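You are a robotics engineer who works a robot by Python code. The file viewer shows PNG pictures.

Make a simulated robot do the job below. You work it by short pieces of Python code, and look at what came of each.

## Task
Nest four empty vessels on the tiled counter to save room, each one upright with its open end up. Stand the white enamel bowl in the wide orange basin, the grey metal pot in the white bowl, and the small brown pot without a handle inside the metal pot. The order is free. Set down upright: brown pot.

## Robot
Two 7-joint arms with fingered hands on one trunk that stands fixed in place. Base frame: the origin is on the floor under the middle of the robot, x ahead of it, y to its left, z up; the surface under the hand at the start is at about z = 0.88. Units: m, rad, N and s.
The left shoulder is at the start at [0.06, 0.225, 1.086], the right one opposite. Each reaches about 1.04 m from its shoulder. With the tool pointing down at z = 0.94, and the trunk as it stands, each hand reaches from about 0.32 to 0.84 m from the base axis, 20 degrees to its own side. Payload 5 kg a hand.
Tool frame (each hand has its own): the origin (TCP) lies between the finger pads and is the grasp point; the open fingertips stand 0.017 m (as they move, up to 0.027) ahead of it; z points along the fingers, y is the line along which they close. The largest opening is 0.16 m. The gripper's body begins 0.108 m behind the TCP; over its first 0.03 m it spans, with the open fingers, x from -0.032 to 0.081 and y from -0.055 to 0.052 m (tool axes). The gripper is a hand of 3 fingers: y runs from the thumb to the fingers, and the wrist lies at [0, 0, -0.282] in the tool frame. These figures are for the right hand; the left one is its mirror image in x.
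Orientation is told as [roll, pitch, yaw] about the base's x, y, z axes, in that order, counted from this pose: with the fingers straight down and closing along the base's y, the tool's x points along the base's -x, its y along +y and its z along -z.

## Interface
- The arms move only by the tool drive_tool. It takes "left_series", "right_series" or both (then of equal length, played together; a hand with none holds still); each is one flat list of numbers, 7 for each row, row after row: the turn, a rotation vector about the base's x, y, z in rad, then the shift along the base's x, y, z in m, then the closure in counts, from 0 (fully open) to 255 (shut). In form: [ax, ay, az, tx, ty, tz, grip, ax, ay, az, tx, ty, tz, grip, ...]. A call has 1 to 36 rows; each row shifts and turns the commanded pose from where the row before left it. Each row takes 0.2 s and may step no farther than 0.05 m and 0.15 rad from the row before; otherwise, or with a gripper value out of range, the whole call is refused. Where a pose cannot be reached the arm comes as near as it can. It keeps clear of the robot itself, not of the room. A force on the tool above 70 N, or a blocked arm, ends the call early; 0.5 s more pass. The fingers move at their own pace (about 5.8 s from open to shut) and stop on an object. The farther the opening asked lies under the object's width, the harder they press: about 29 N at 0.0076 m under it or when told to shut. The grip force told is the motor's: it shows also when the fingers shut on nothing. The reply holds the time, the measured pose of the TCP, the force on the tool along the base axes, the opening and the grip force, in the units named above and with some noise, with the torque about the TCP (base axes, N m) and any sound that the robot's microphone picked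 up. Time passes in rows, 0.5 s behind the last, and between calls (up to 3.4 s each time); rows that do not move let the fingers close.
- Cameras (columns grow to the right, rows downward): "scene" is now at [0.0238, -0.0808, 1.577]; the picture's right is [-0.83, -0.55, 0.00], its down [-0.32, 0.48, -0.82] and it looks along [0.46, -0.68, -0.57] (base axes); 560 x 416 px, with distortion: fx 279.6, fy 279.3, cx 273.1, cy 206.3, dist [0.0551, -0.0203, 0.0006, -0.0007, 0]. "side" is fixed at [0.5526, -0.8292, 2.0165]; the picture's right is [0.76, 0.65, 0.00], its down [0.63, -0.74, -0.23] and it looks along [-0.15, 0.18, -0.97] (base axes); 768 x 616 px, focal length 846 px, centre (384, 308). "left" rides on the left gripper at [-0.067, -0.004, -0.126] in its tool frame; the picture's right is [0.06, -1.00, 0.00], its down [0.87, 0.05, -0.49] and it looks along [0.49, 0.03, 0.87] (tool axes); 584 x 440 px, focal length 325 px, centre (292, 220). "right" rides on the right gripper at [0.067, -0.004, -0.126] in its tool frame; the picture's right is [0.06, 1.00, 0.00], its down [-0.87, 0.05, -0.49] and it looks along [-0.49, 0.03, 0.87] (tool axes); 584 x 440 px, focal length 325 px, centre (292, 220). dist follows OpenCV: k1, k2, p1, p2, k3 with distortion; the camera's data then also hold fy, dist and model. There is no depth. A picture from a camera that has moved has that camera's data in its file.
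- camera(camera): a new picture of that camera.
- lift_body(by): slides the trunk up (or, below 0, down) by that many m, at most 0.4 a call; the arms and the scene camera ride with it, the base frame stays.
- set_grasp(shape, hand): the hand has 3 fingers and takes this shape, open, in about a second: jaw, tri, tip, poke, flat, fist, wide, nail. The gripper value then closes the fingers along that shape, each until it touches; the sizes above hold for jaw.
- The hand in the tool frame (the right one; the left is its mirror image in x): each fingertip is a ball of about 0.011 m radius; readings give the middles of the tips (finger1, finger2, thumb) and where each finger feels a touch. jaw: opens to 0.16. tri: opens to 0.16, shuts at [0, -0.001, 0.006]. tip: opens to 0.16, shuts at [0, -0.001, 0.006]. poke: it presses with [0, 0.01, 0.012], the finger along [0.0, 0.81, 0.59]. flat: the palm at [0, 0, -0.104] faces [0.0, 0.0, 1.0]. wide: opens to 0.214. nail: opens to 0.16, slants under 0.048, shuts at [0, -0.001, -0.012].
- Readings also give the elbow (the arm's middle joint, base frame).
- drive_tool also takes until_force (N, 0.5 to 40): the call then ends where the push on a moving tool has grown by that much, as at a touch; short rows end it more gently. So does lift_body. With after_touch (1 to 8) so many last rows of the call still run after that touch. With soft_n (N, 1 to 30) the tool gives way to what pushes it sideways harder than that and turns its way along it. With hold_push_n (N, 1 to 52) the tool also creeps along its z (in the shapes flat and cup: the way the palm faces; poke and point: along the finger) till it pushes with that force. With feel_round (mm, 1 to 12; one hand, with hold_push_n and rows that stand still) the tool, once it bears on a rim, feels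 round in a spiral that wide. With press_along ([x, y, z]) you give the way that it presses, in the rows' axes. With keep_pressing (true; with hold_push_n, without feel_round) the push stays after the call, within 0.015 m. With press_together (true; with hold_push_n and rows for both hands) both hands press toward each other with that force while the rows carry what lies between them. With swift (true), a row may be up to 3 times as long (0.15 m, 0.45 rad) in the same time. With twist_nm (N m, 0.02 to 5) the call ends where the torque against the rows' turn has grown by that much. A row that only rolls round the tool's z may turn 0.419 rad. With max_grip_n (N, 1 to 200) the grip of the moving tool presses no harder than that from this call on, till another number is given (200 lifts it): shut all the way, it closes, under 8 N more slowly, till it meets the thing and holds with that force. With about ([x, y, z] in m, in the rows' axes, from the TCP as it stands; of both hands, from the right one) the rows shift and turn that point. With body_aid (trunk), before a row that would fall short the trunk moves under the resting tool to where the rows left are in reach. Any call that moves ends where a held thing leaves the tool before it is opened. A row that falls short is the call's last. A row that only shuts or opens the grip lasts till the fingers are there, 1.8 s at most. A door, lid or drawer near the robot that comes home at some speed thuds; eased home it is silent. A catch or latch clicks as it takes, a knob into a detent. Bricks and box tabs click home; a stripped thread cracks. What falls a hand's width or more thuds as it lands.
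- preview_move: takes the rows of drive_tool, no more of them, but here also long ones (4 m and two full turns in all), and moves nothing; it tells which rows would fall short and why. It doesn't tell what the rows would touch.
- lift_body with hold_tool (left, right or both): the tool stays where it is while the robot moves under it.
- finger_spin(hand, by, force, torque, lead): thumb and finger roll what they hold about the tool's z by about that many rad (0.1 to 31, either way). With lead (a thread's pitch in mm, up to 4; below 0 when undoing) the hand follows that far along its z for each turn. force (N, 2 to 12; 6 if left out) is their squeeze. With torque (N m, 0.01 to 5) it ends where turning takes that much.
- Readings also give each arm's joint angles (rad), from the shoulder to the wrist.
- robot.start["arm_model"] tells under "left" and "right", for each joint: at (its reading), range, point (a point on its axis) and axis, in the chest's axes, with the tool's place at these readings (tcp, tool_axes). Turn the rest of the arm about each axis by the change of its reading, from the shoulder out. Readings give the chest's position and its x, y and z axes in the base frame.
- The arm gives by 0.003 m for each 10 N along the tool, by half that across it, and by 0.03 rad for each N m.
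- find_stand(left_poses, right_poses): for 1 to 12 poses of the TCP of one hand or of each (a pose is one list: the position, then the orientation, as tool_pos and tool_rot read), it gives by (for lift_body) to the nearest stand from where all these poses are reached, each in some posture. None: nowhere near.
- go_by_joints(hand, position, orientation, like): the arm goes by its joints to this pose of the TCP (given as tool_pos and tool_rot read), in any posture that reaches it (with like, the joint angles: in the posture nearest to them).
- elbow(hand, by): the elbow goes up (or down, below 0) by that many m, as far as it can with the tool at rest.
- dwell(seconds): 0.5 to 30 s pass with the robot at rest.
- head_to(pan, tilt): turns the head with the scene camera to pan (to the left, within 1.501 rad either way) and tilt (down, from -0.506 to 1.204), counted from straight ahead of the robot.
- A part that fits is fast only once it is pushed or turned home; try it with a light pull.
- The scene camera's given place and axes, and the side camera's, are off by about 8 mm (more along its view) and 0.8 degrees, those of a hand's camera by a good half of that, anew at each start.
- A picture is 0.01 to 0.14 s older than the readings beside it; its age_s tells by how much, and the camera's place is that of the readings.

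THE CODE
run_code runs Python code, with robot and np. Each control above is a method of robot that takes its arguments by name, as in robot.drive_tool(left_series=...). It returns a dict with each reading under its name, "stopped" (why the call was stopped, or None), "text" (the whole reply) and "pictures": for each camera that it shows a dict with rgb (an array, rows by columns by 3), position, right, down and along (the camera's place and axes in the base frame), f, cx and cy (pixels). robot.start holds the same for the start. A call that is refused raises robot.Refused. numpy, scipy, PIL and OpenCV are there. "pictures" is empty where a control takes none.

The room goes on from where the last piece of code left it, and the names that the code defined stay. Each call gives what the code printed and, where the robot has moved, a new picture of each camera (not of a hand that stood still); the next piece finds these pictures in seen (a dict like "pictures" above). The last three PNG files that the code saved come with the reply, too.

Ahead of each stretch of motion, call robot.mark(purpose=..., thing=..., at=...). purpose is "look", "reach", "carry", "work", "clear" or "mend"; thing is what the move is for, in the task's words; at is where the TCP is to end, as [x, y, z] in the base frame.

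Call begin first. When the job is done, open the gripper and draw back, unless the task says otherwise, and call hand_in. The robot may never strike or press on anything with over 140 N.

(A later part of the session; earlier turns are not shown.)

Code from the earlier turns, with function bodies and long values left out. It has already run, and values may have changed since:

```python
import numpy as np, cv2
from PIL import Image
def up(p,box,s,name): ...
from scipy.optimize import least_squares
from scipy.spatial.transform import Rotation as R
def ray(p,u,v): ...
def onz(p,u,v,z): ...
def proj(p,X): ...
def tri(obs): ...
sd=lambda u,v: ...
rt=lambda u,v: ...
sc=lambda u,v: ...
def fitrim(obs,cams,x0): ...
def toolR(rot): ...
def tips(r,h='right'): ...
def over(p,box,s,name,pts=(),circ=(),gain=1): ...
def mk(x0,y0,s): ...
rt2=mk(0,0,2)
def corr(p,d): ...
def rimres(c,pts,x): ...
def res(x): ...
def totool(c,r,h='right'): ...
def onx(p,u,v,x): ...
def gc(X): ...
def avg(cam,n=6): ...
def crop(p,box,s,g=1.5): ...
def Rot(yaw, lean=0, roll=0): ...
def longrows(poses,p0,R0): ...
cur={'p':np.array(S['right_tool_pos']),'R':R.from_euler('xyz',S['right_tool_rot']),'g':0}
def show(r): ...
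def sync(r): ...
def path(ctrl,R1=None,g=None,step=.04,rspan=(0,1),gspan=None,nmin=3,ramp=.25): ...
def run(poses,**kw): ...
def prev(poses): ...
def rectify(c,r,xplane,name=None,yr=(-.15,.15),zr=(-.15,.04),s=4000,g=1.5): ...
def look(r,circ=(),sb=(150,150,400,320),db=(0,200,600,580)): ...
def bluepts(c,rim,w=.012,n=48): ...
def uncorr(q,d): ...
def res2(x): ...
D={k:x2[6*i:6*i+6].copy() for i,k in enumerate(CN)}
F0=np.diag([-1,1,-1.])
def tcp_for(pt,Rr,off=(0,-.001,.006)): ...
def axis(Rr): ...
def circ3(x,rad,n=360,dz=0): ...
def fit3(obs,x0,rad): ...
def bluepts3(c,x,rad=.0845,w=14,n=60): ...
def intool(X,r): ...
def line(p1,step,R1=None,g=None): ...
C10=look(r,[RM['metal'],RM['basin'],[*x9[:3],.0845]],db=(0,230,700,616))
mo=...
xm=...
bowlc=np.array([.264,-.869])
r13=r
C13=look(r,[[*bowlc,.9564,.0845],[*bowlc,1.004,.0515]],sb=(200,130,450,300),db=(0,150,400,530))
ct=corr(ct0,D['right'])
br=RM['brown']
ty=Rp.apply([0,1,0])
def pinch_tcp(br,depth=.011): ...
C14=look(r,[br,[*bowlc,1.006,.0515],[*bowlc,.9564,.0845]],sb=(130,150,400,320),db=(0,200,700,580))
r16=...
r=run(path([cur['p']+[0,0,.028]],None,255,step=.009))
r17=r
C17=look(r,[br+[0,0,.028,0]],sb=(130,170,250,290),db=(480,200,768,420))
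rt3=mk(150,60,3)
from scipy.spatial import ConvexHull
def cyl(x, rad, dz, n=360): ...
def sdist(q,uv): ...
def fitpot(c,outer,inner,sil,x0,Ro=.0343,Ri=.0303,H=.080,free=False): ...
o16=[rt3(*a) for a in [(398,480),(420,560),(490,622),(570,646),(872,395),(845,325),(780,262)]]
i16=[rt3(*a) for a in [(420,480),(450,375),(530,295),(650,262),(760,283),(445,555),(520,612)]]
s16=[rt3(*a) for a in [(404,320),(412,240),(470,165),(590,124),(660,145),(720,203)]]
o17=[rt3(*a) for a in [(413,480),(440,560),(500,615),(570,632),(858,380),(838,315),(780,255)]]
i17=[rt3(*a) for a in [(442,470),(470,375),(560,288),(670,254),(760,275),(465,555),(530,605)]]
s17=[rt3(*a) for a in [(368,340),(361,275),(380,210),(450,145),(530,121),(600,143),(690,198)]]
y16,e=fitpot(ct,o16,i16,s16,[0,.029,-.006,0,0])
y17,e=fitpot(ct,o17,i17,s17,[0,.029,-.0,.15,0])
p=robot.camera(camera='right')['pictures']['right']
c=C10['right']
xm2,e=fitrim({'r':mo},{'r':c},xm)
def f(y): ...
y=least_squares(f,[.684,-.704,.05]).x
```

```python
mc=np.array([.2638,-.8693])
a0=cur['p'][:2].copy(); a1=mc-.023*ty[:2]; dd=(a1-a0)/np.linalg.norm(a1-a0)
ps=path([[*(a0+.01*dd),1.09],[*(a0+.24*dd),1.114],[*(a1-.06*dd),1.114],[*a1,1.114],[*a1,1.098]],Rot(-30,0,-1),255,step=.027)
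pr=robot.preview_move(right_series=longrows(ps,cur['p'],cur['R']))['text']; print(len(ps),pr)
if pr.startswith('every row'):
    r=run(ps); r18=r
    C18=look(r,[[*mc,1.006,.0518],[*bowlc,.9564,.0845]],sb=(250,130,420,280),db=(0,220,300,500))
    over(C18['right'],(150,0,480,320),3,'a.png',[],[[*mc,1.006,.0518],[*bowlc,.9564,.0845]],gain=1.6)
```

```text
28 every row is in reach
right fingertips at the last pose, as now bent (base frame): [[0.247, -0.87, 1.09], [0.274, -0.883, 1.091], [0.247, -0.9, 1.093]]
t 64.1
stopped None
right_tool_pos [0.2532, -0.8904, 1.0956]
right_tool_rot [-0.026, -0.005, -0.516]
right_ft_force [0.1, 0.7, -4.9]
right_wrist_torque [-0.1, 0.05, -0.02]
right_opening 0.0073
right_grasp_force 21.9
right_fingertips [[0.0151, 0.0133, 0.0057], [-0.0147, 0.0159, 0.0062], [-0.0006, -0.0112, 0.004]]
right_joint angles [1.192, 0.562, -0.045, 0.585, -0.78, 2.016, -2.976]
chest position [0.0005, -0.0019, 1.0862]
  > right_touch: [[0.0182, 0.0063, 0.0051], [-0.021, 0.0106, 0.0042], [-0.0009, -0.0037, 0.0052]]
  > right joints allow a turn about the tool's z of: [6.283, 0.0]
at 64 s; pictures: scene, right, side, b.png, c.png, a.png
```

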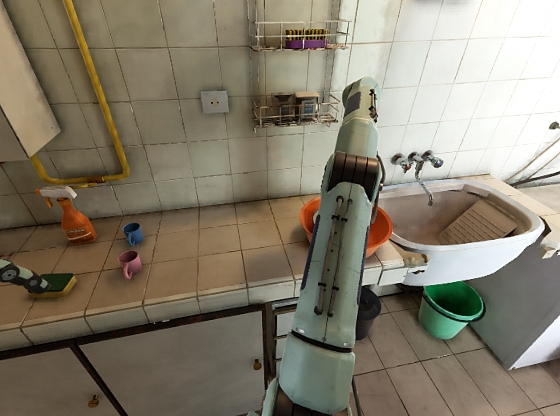

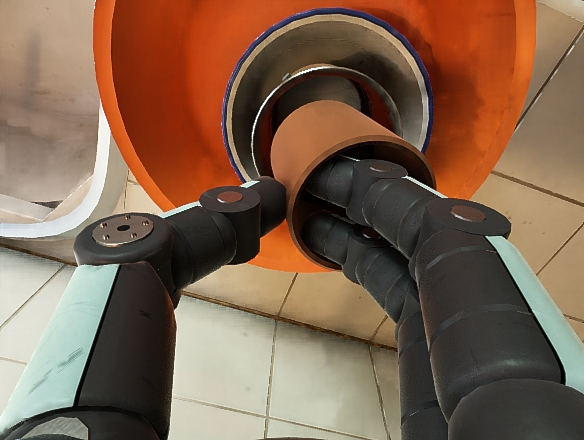

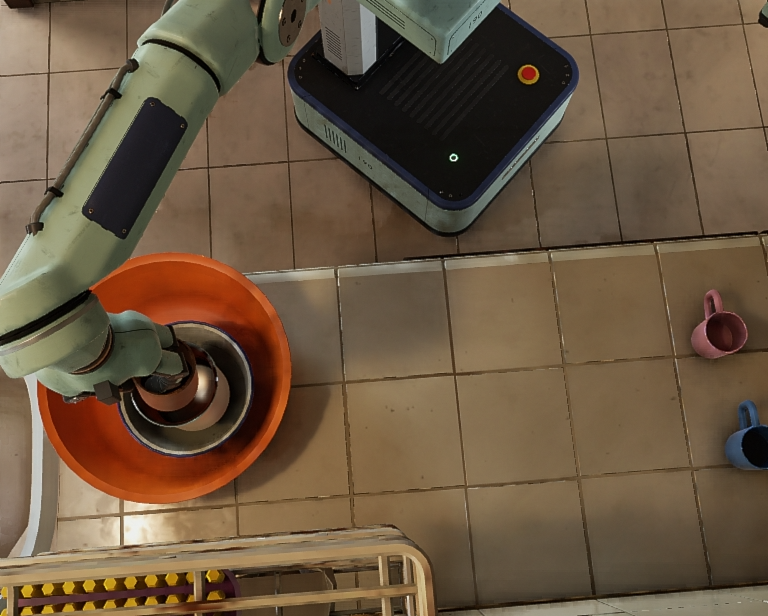

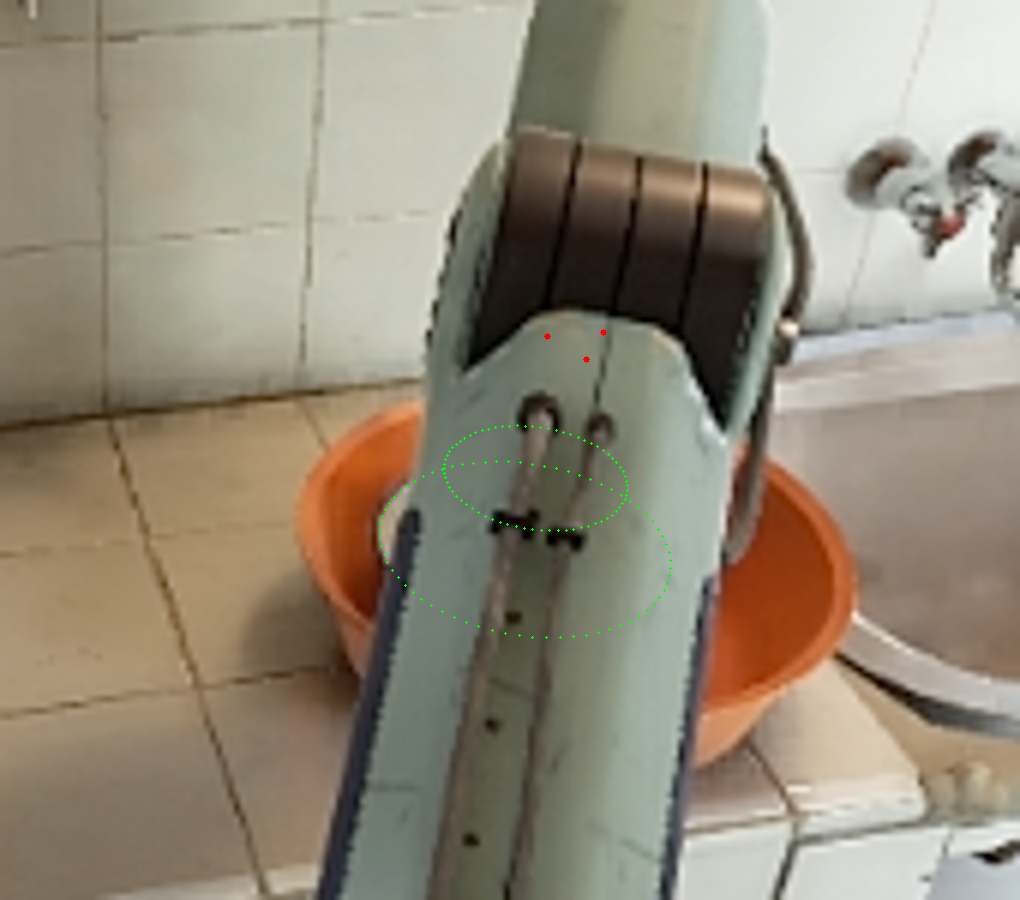

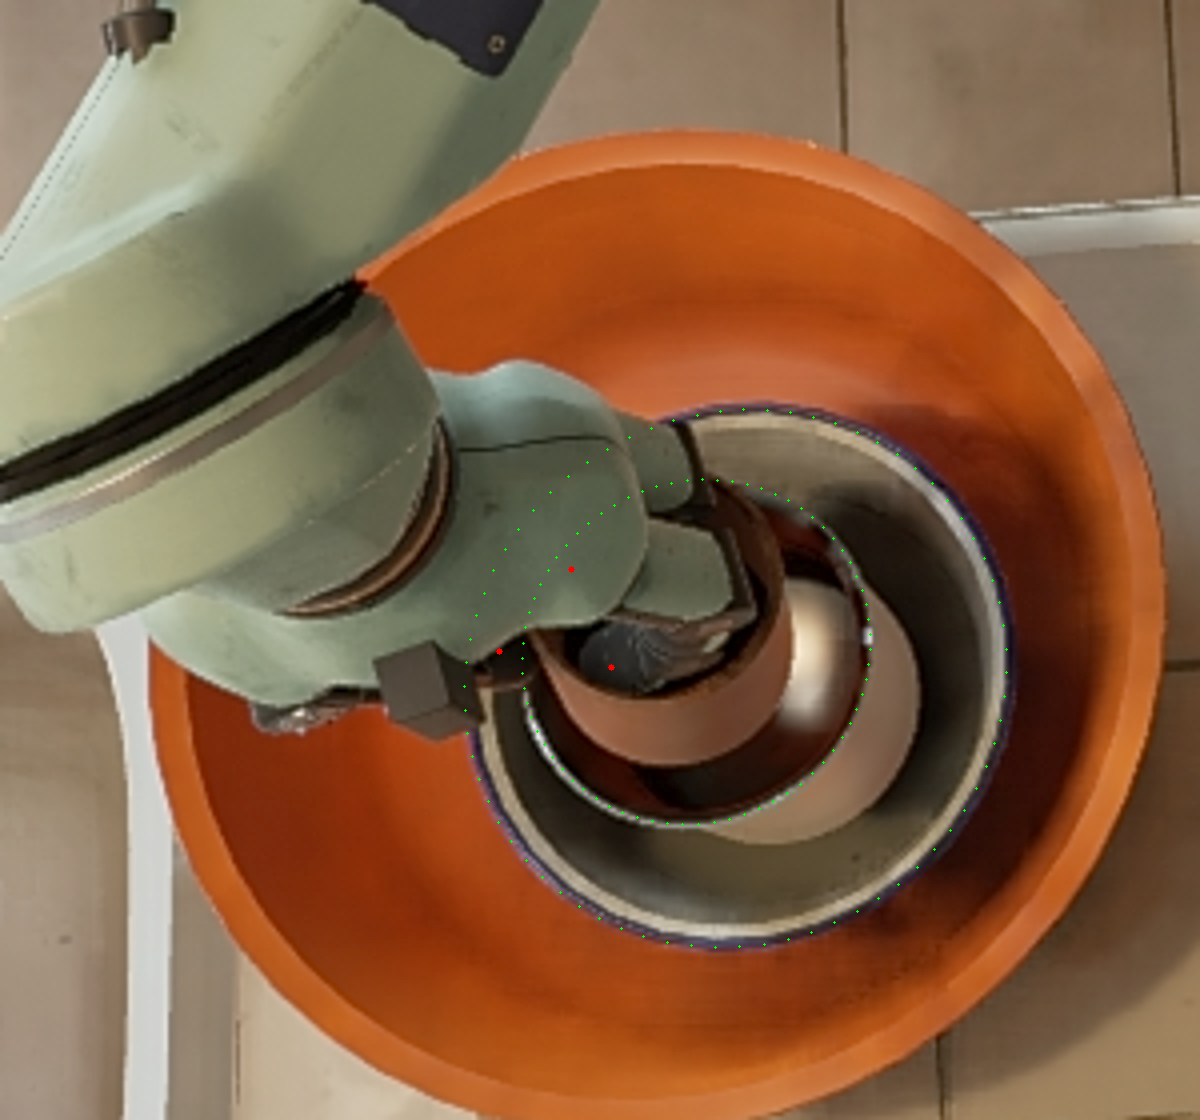

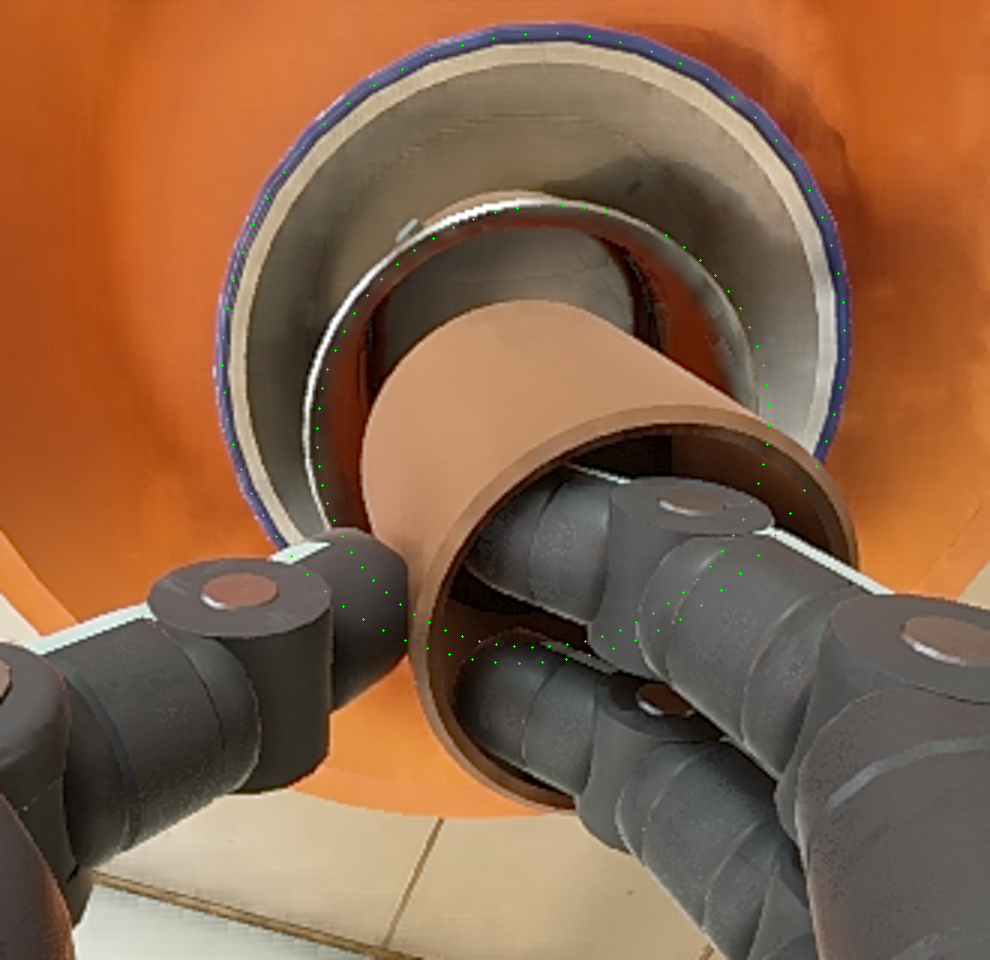

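```python
rt4=mk(150,0,3); sd6=mk(0,220,4)
mo2=[rt4(*a) for a in [(325,528),(302,430),(320,335),(380,258),(450,212),(530,196),(610,206),(690,250),(742,320),(760,400)]]
def fitxy(c,pts,z,x0):
    s=least_squares(lambda y:[np.hypot(*(onz(c,*uv,z)[:2]-y[:2]))-y[2] for uv in pts],x0); return s.x
c=corr(avg('right',10),D['right'])
def camfrom(r):
    Rt=toolR(r['right_tool_rot']); q=dict(ct)
    for k in ['right','down','along']: q[k]=Rt@ct[k]
    q['position']=Rt@ct['position']+r['right_tool_pos']; return q
for cc in (c,camfrom(r18)): print(fitxy(cc,mo2,1.006,[*mc,.05]))
mo3=[rt2(*a) for a in [(337,440),(365,372),(440,316),(520,294),(600,290),(700,303),(790,350),(838,405),(849,460),(820,530),(740,582),(600,607),(470,590),(380,538)]]
for cc in (C13['right'],camfrom(r13)): print(fitxy(cc,mo3,1.006,[*mc,.05]))
# brown pot in side camera, as a relative check
Rt=toolR(r18['right_tool_rot']); p18=np.array(r18['right_tool_pos'])
im=Image.fromarray(C18['side']['rgb']).crop((100,310,260,470)).resize((1120,1120),Image.BICUBIC); im=(255*(np.array(im)/255.)**.6).astype(np.uint8)
for dz in (0,.078):
    for q in (proj(C18['side'],cyl(y17,.0343,dz,60)@Rt.T+p18)-[100,310]+.5)*7: cv2.circle(im,(int(q[0]),int(q[1])),2,(0,255,0),-1)
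Image.fromarray(im).save('a.png')
```

```text
[ 0.2616 -0.8713  0.0526]
[ 0.2627 -0.8718  0.0526]
[ 0.2646 -0.8682  0.0515]
[ 0.2648 -0.8687  0.0524]
at 64 s; pictures: a.png
```

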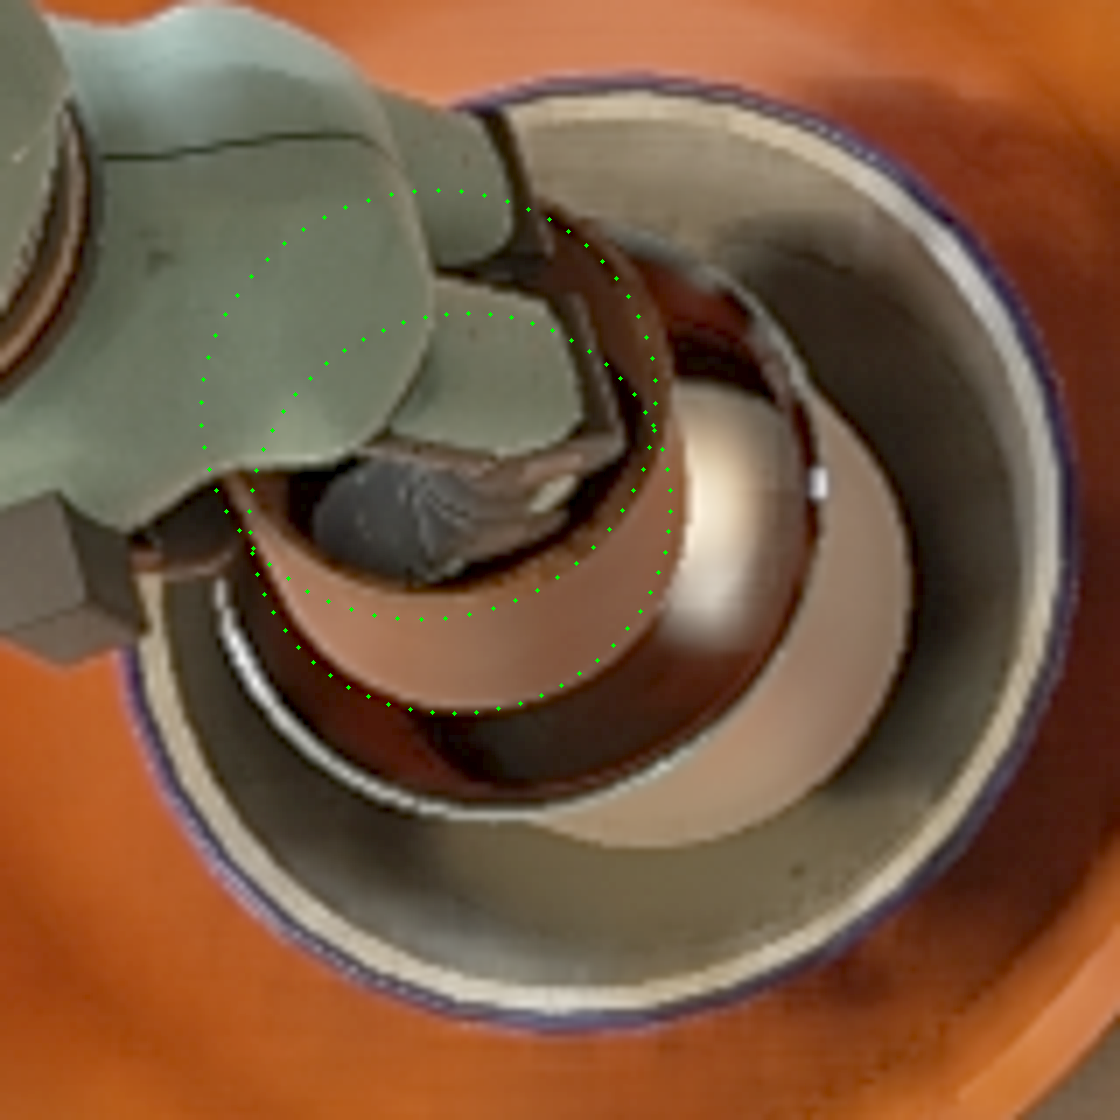

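```python
mc=np.array([.2630,-.8703]); ZR=1.006
Rq=Rot(-40,0,-6); tq=Rot(-40).apply([0,1,0])
pcen=np.array([.0005,.0252,.0372]); thumb=np.array([-.0006,-.0112,.004])
def w(off,Rr): return Rr.as_matrix()@F0@np.array(off)
Ract=Rot(-40,0,-6.5)
def tcp_at(h,far=.001):
    p=np.r_[mc,0]+far*tq-w(pcen,Ract); p[2]=ZR-h-w(thumb,Ract)[2]; return p
p1=tcp_at(-.002,.002); print(p1)
ps=path([p1],Rq,255,step=.012)
for p,Rr,g in ps:
    M=Rr.as_matrix()@F0; pts=np.vstack([cyl(y17,.0343,dz,72) for dz in np.linspace(0,.078,14)])@M.T+p
    ins=pts[pts[:,2]<ZR]; print(round(p[2],3),np.hypot(*(ins[:,:2]-mc).T).max().round(4) if len(ins) else '-',end='; ')
pr=robot.preview_move(right_series=longrows(ps,cur['p'],cur['R']))['text']; print(len(ps),pr)
if pr.startswith('every row'):
    r=run(ps); r19=r
    C19=look(r,[[*mc,1.006,.0522],[*bowlc,.9564,.0845]],sb=(250,130,420,280),db=(60,270,260,470))
    over(C19['right'],(150,0,480,320),3,'a.png',[],[[*mc,1.006,.0522],[*bowlc,.9564,.0845]],gain=1.6)
```

```text
[ 0.2513 -0.885   1.0107]
1.094 -; 1.087 0.0307; 1.076 0.0382; 1.065 0.039; 1.054 0.0393; 1.043 0.0397; 1.032 0.0401; 1.022 0.0429; 1.014 0.0461; 1.011 0.0462; 10 every row is in reach
right fingertips at the last pose, as now bent (base frame): [[0.248, -0.866, 1.002], [0.273, -0.883, 1.002], [0.244, -0.895, 1.007]]
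t 66.7
stopped None
right_tool_pos [0.2511, -0.8857, 1.0105]
right_tool_rot [-0.111, -0.002, -0.691]
right_ft_force [0.0, -0.3, -3.8]
right_wrist_torque [-0.07, 0.06, 0.05]
right_opening 0.0073
right_grasp_force 22.0
right_fingertips [[0.0151, 0.0133, 0.0057], [-0.0147, 0.0159, 0.0062], [-0.0006, -0.0133, 0.0041]]
right_joint angles [1.199, 0.476, 0.017, 1.005, -0.688, 1.527, -2.473]
chest position [0.0006, -0.002, 1.0862]
  > right_touch: [[0.0188, 0.0057, 0.0052], [-0.021, 0.0099, 0.0051], [-0.0006, -0.0043, 0.0059]]
  > right joints allow a turn about the tool's z of: [6.283, -0.524]
at 67 s; pictures: scene, right, side, b.png, c.png, a.png
```

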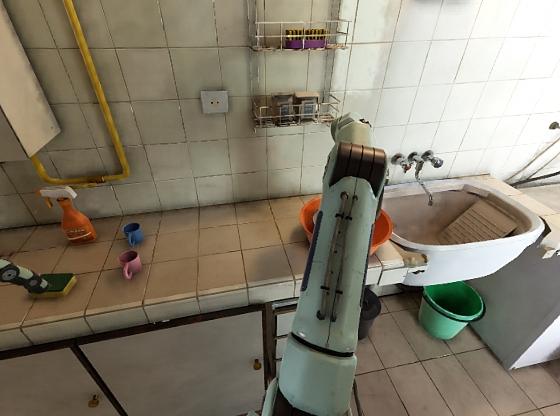

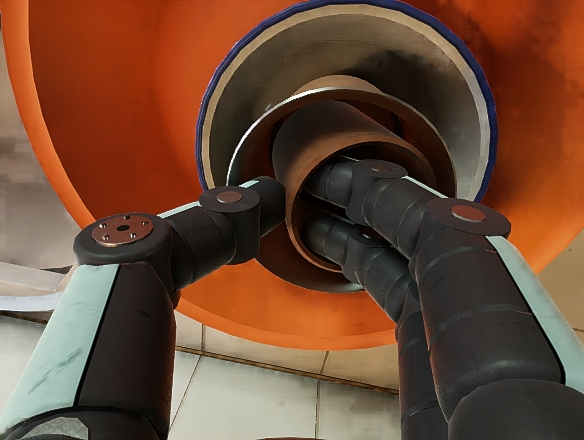

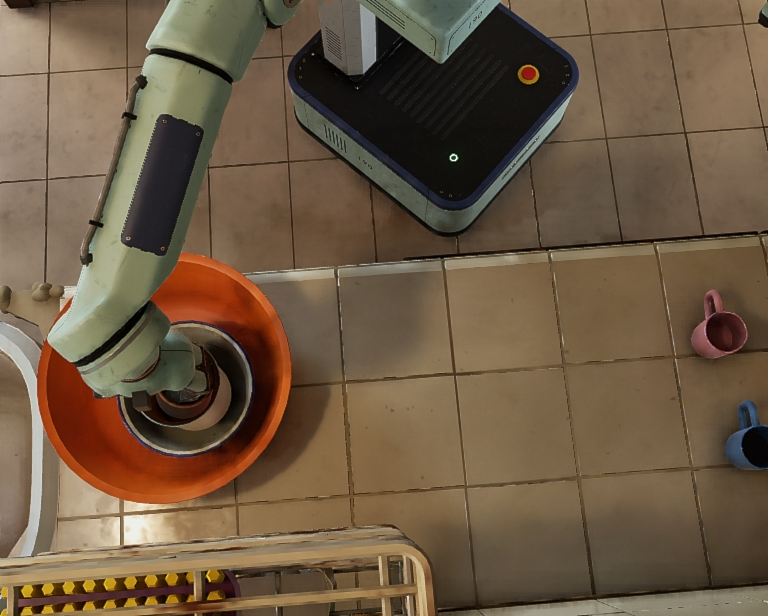

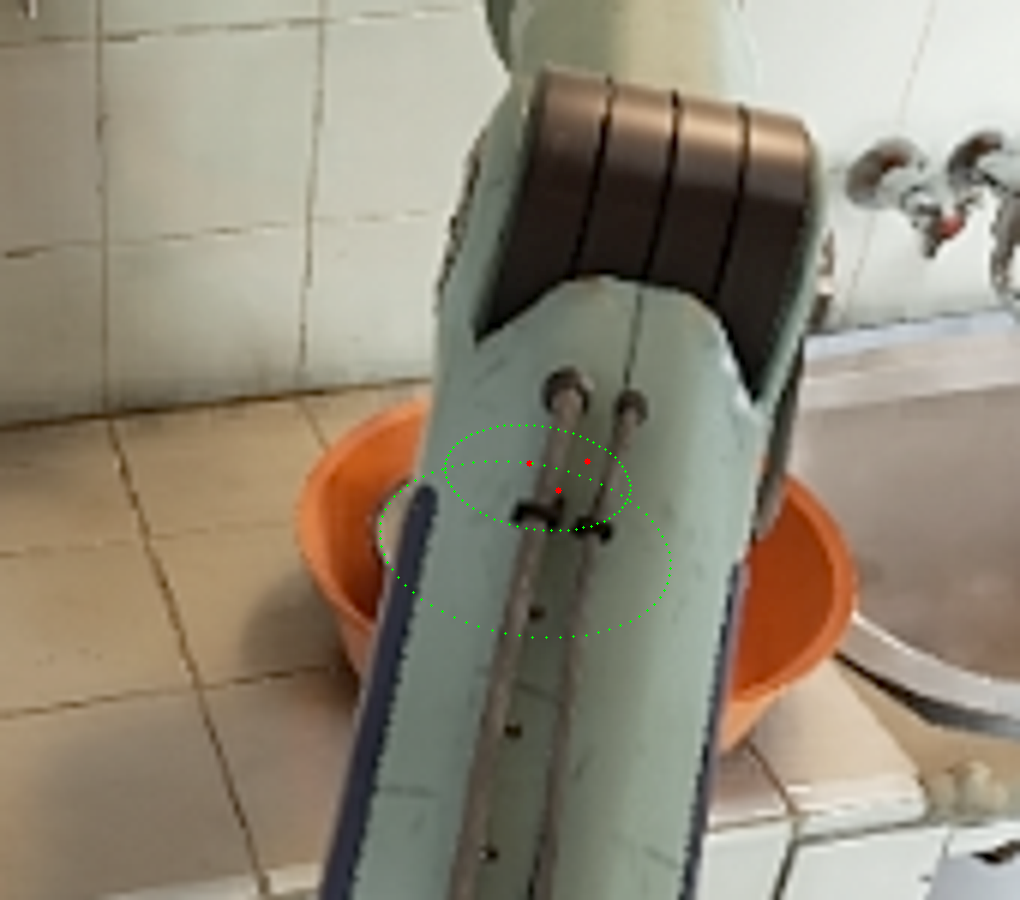

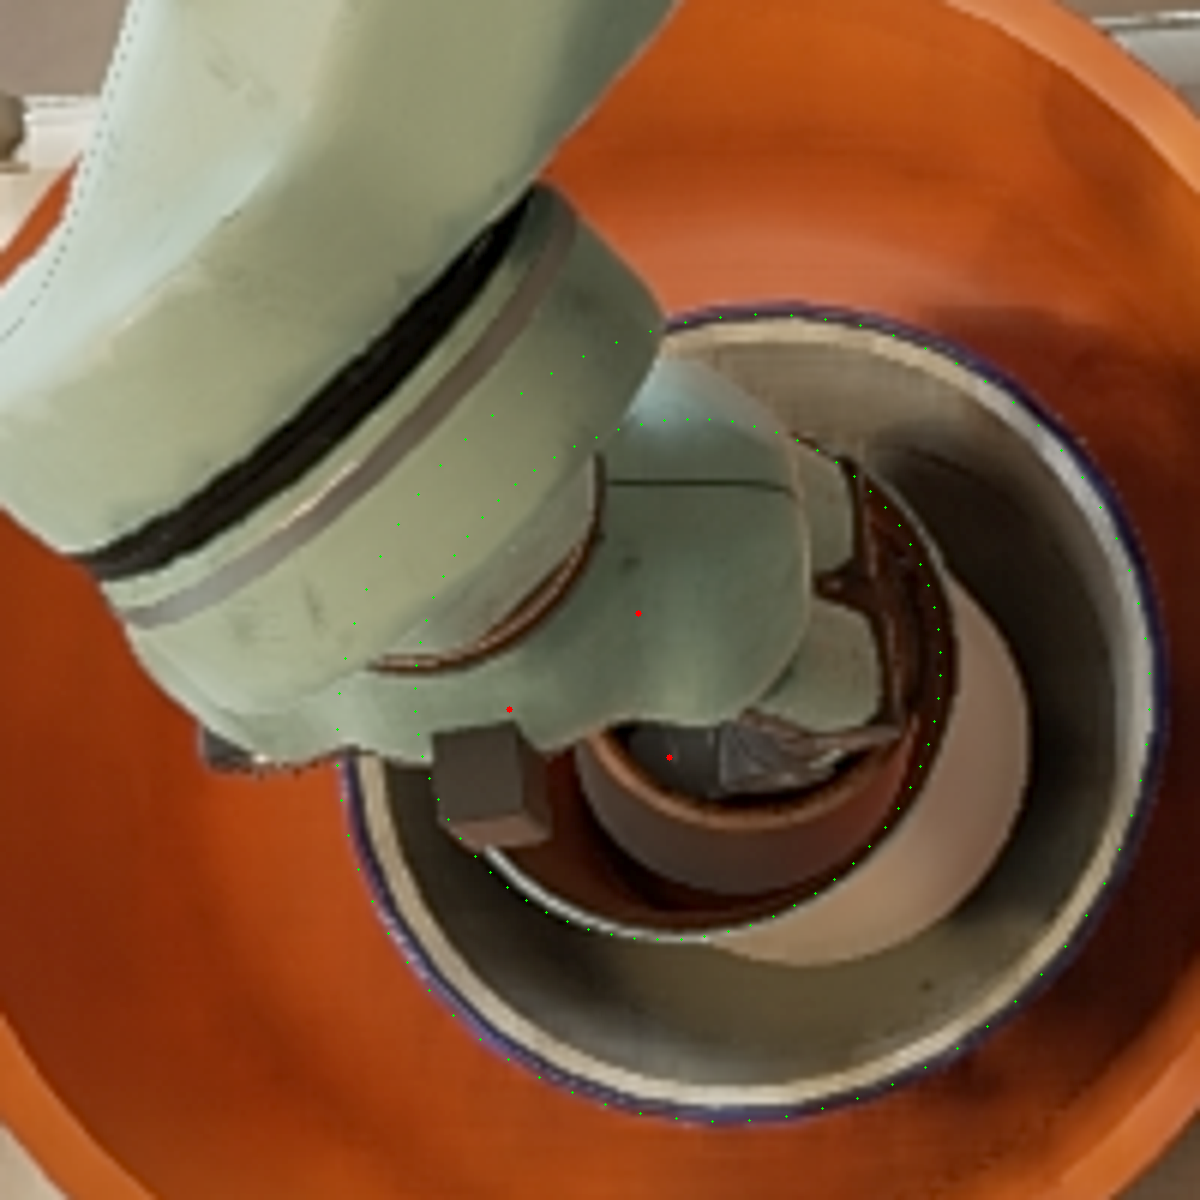

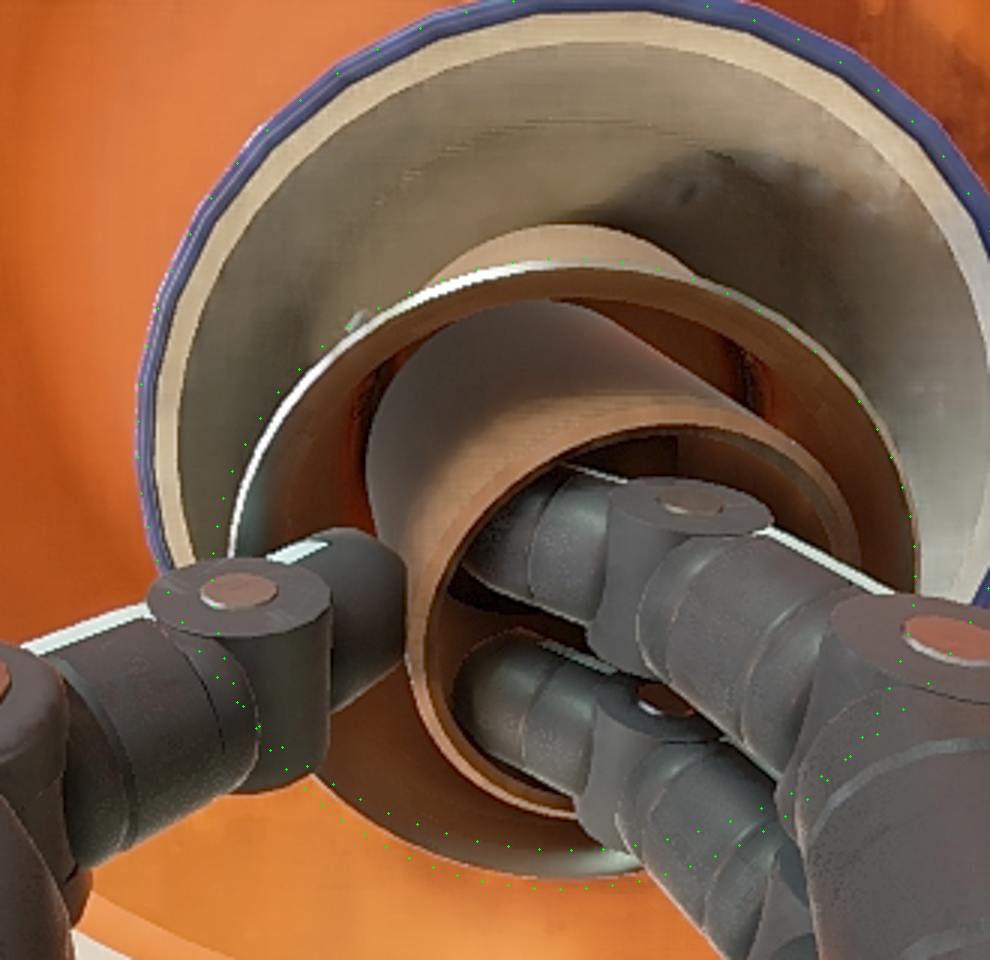

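```python
mo4=[rt4(*a) for a in [(228,550),(245,465),(300,378),(390,305),(480,269),(560,258),(680,274),(780,320),(865,400),(910,490),(921,570),(315,775),(400,838),(480,866),(580,878)]]
for cc in (corr(avg('right',8),D['right']),camfrom(r19)): print(fitxy(cc,mo4,1.006,[*mc,.05]))
o19=[rt4(*a) for a in [(406,660),(435,745),(495,797),(570,818),(860,560),(838,495),(780,435)]]
i19=[rt4(*a) for a in [(440,650),(468,555),(558,467),(670,435),(760,457),(462,735),(530,786)]]
s19=[rt4(*a) for a in [(374,525),(366,455),(385,388),(450,326),(535,299),(600,319),(690,375)]]
y19,e=fitpot(ct,o19,i19,s19,y17); print(y19,np.degrees(y19[3:]),e)
bx=(110,320,250,450)
Image.fromarray(np.hstack([crop(C14['side'],bx,5,1.6),crop(C19['side'],bx,5,1.6)])).save('a.png')
d=np.abs(C14['side']['rgb'].astype(float)-C19['side']['rgb']).mean(2)[320:450,110:250]
Image.fromarray(np.clip(d*5,0,255).astype(np.uint8)).resize((840,780)).save('b.png')
def rel(r,y,mc):
    Rt=toolR(r['right_tool_rot']); p=np.array(r['right_tool_pos']); lat=np.cross([0,0,1],tq)
    f=lambda X:np.c_[-(X-np.r_[mc,0])@tq,(X-np.r_[mc,0])@lat,ZR-X[:,2]]
    print('near rim, far rim, near bottom, far bottom (toward thumb, lateral, depth)\n',f(np.array([cyl(y,.0343,0)[270],cyl(y,.0343,0)[90],cyl(y,.0343,.079)[270],cyl(y,.0343,.079)[90]])@Rt.T+p))
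    print('tips\n',f(tips(r)))
rel(r19,y19,fitxy(camfrom(r19),mo4,1.006,[*mc,.05])[:2])
```

```text
[ 0.2626 -0.8684  0.0509]
[ 0.2632 -0.8703  0.0519]
[ 0.0012  0.0313 -0.0038  0.1453  0.0034] [8.3254 0.1962] 0.6017570915526341
near rim, far rim, near bottom, far bottom (toward thumb, lateral, depth)
 [[ 0.0212  0.0006 -0.0135]
 [-0.0451  0.001   0.0039]
 [ 0.0413  0.0005  0.063 ]
 [-0.0251  0.001   0.0804]]
tips
 [[ 0.0071  0.0145  0.0027]
 [ 0.0044 -0.0152  0.0034]
 [ 0.0333 -0.0013 -0.0019]]
at 67 s; pictures: a.png, b.png
```

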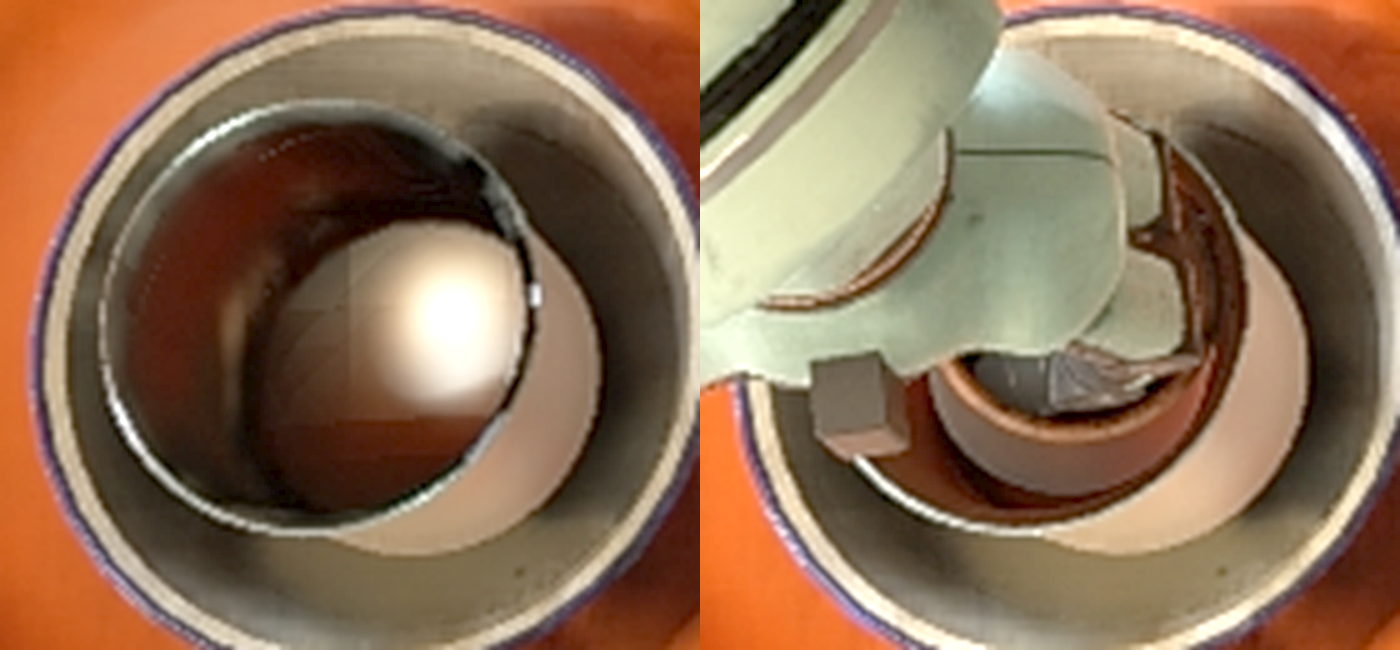

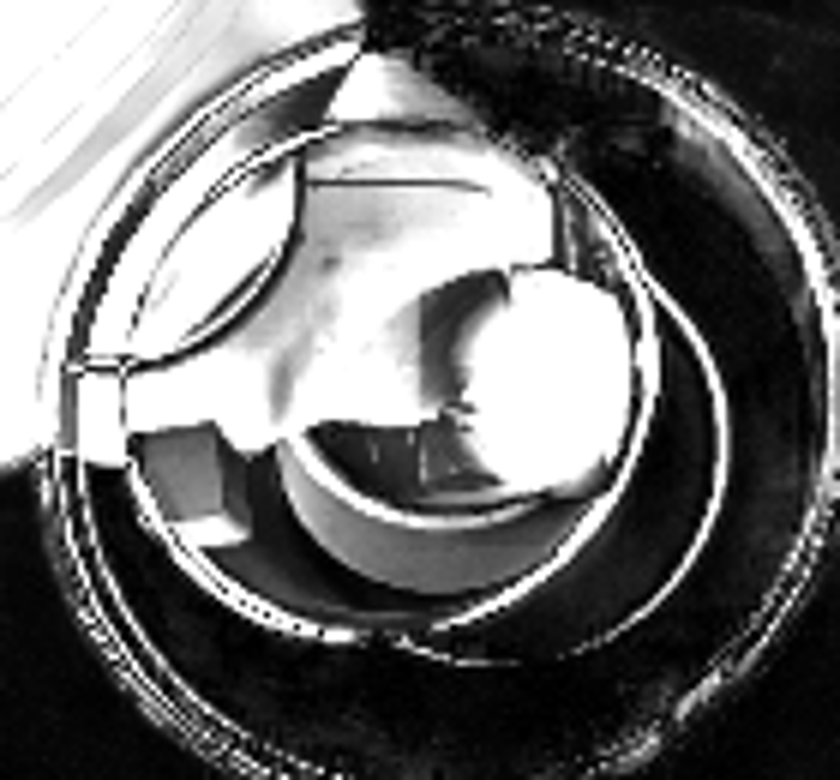

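```python
r=run(line(cur['p']+[0,0,-.022],.002),until_force=2.5); r20=r
C20=look(r,[[*mc,1.006,.0522]],sb=(250,130,420,280),db=(60,270,260,470))
over(C20['right'],(150,0,480,320),3,'a.png',[],[[*mc,1.006,.0522]],gain=1.6)
Image.fromarray(np.hstack([crop(C19['side'],bx,5,1.6),crop(C20['side'],bx,5,1.6)])).save('b.png')
rel(r,y19,np.array([.2632,-.8703]))
```

```text
t 68.4
stopped stopped in row 6 (right hand): the force on the tool changed by as much as was asked; the commanded pose now lies on the row's line, as far along as the tool got
right_tool_pos [0.2519, -0.8849, 1.0029]
right_tool_rot [-0.111, -0.002, -0.691]
right_ft_force [0.4, 0.9, -2.8]
right_wrist_torque [-0.08, 0.08, -0.01]
right_opening 0.0074
right_grasp_force 22.4
right_fingertips [[0.0151, 0.0133, 0.0057], [-0.0142, 0.0152, 0.0055], [0.0004, -0.012, 0.0037]]
right_joint angles [1.201, 0.482, 0.017, 1.014, -0.682, 1.51, -2.464]
chest position [0.0006, -0.0019, 1.0862]
  > right_touch: [[0.0193, 0.0062, 0.0044], [-0.0213, 0.0103, 0.0053], [-0.0016, -0.0059, 0.005]]
  > right joints allow a turn about the tool's z of: [6.283, -0.524]
  > stopped in row 6 (right hand): the force on the tool changed by as much as was asked; the commanded pose now lies on the row's line, as far along as the tool got
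near rim, far rim, near bottom, far bottom (toward thumb, lateral, depth)
 [[ 0.0201  0.0005 -0.0059]
 [-0.0463  0.0009  0.0115]
 [ 0.0401  0.0005  0.0706]
 [-0.0263  0.0009  0.088 ]]
tips
 [[ 0.006   0.0144  0.0103]
 [ 0.0038 -0.0148  0.0102]
 [ 0.0308 -0.0004  0.0054]]
at 68 s; pictures: scene, right, side, c.png, a.png, b.png
```

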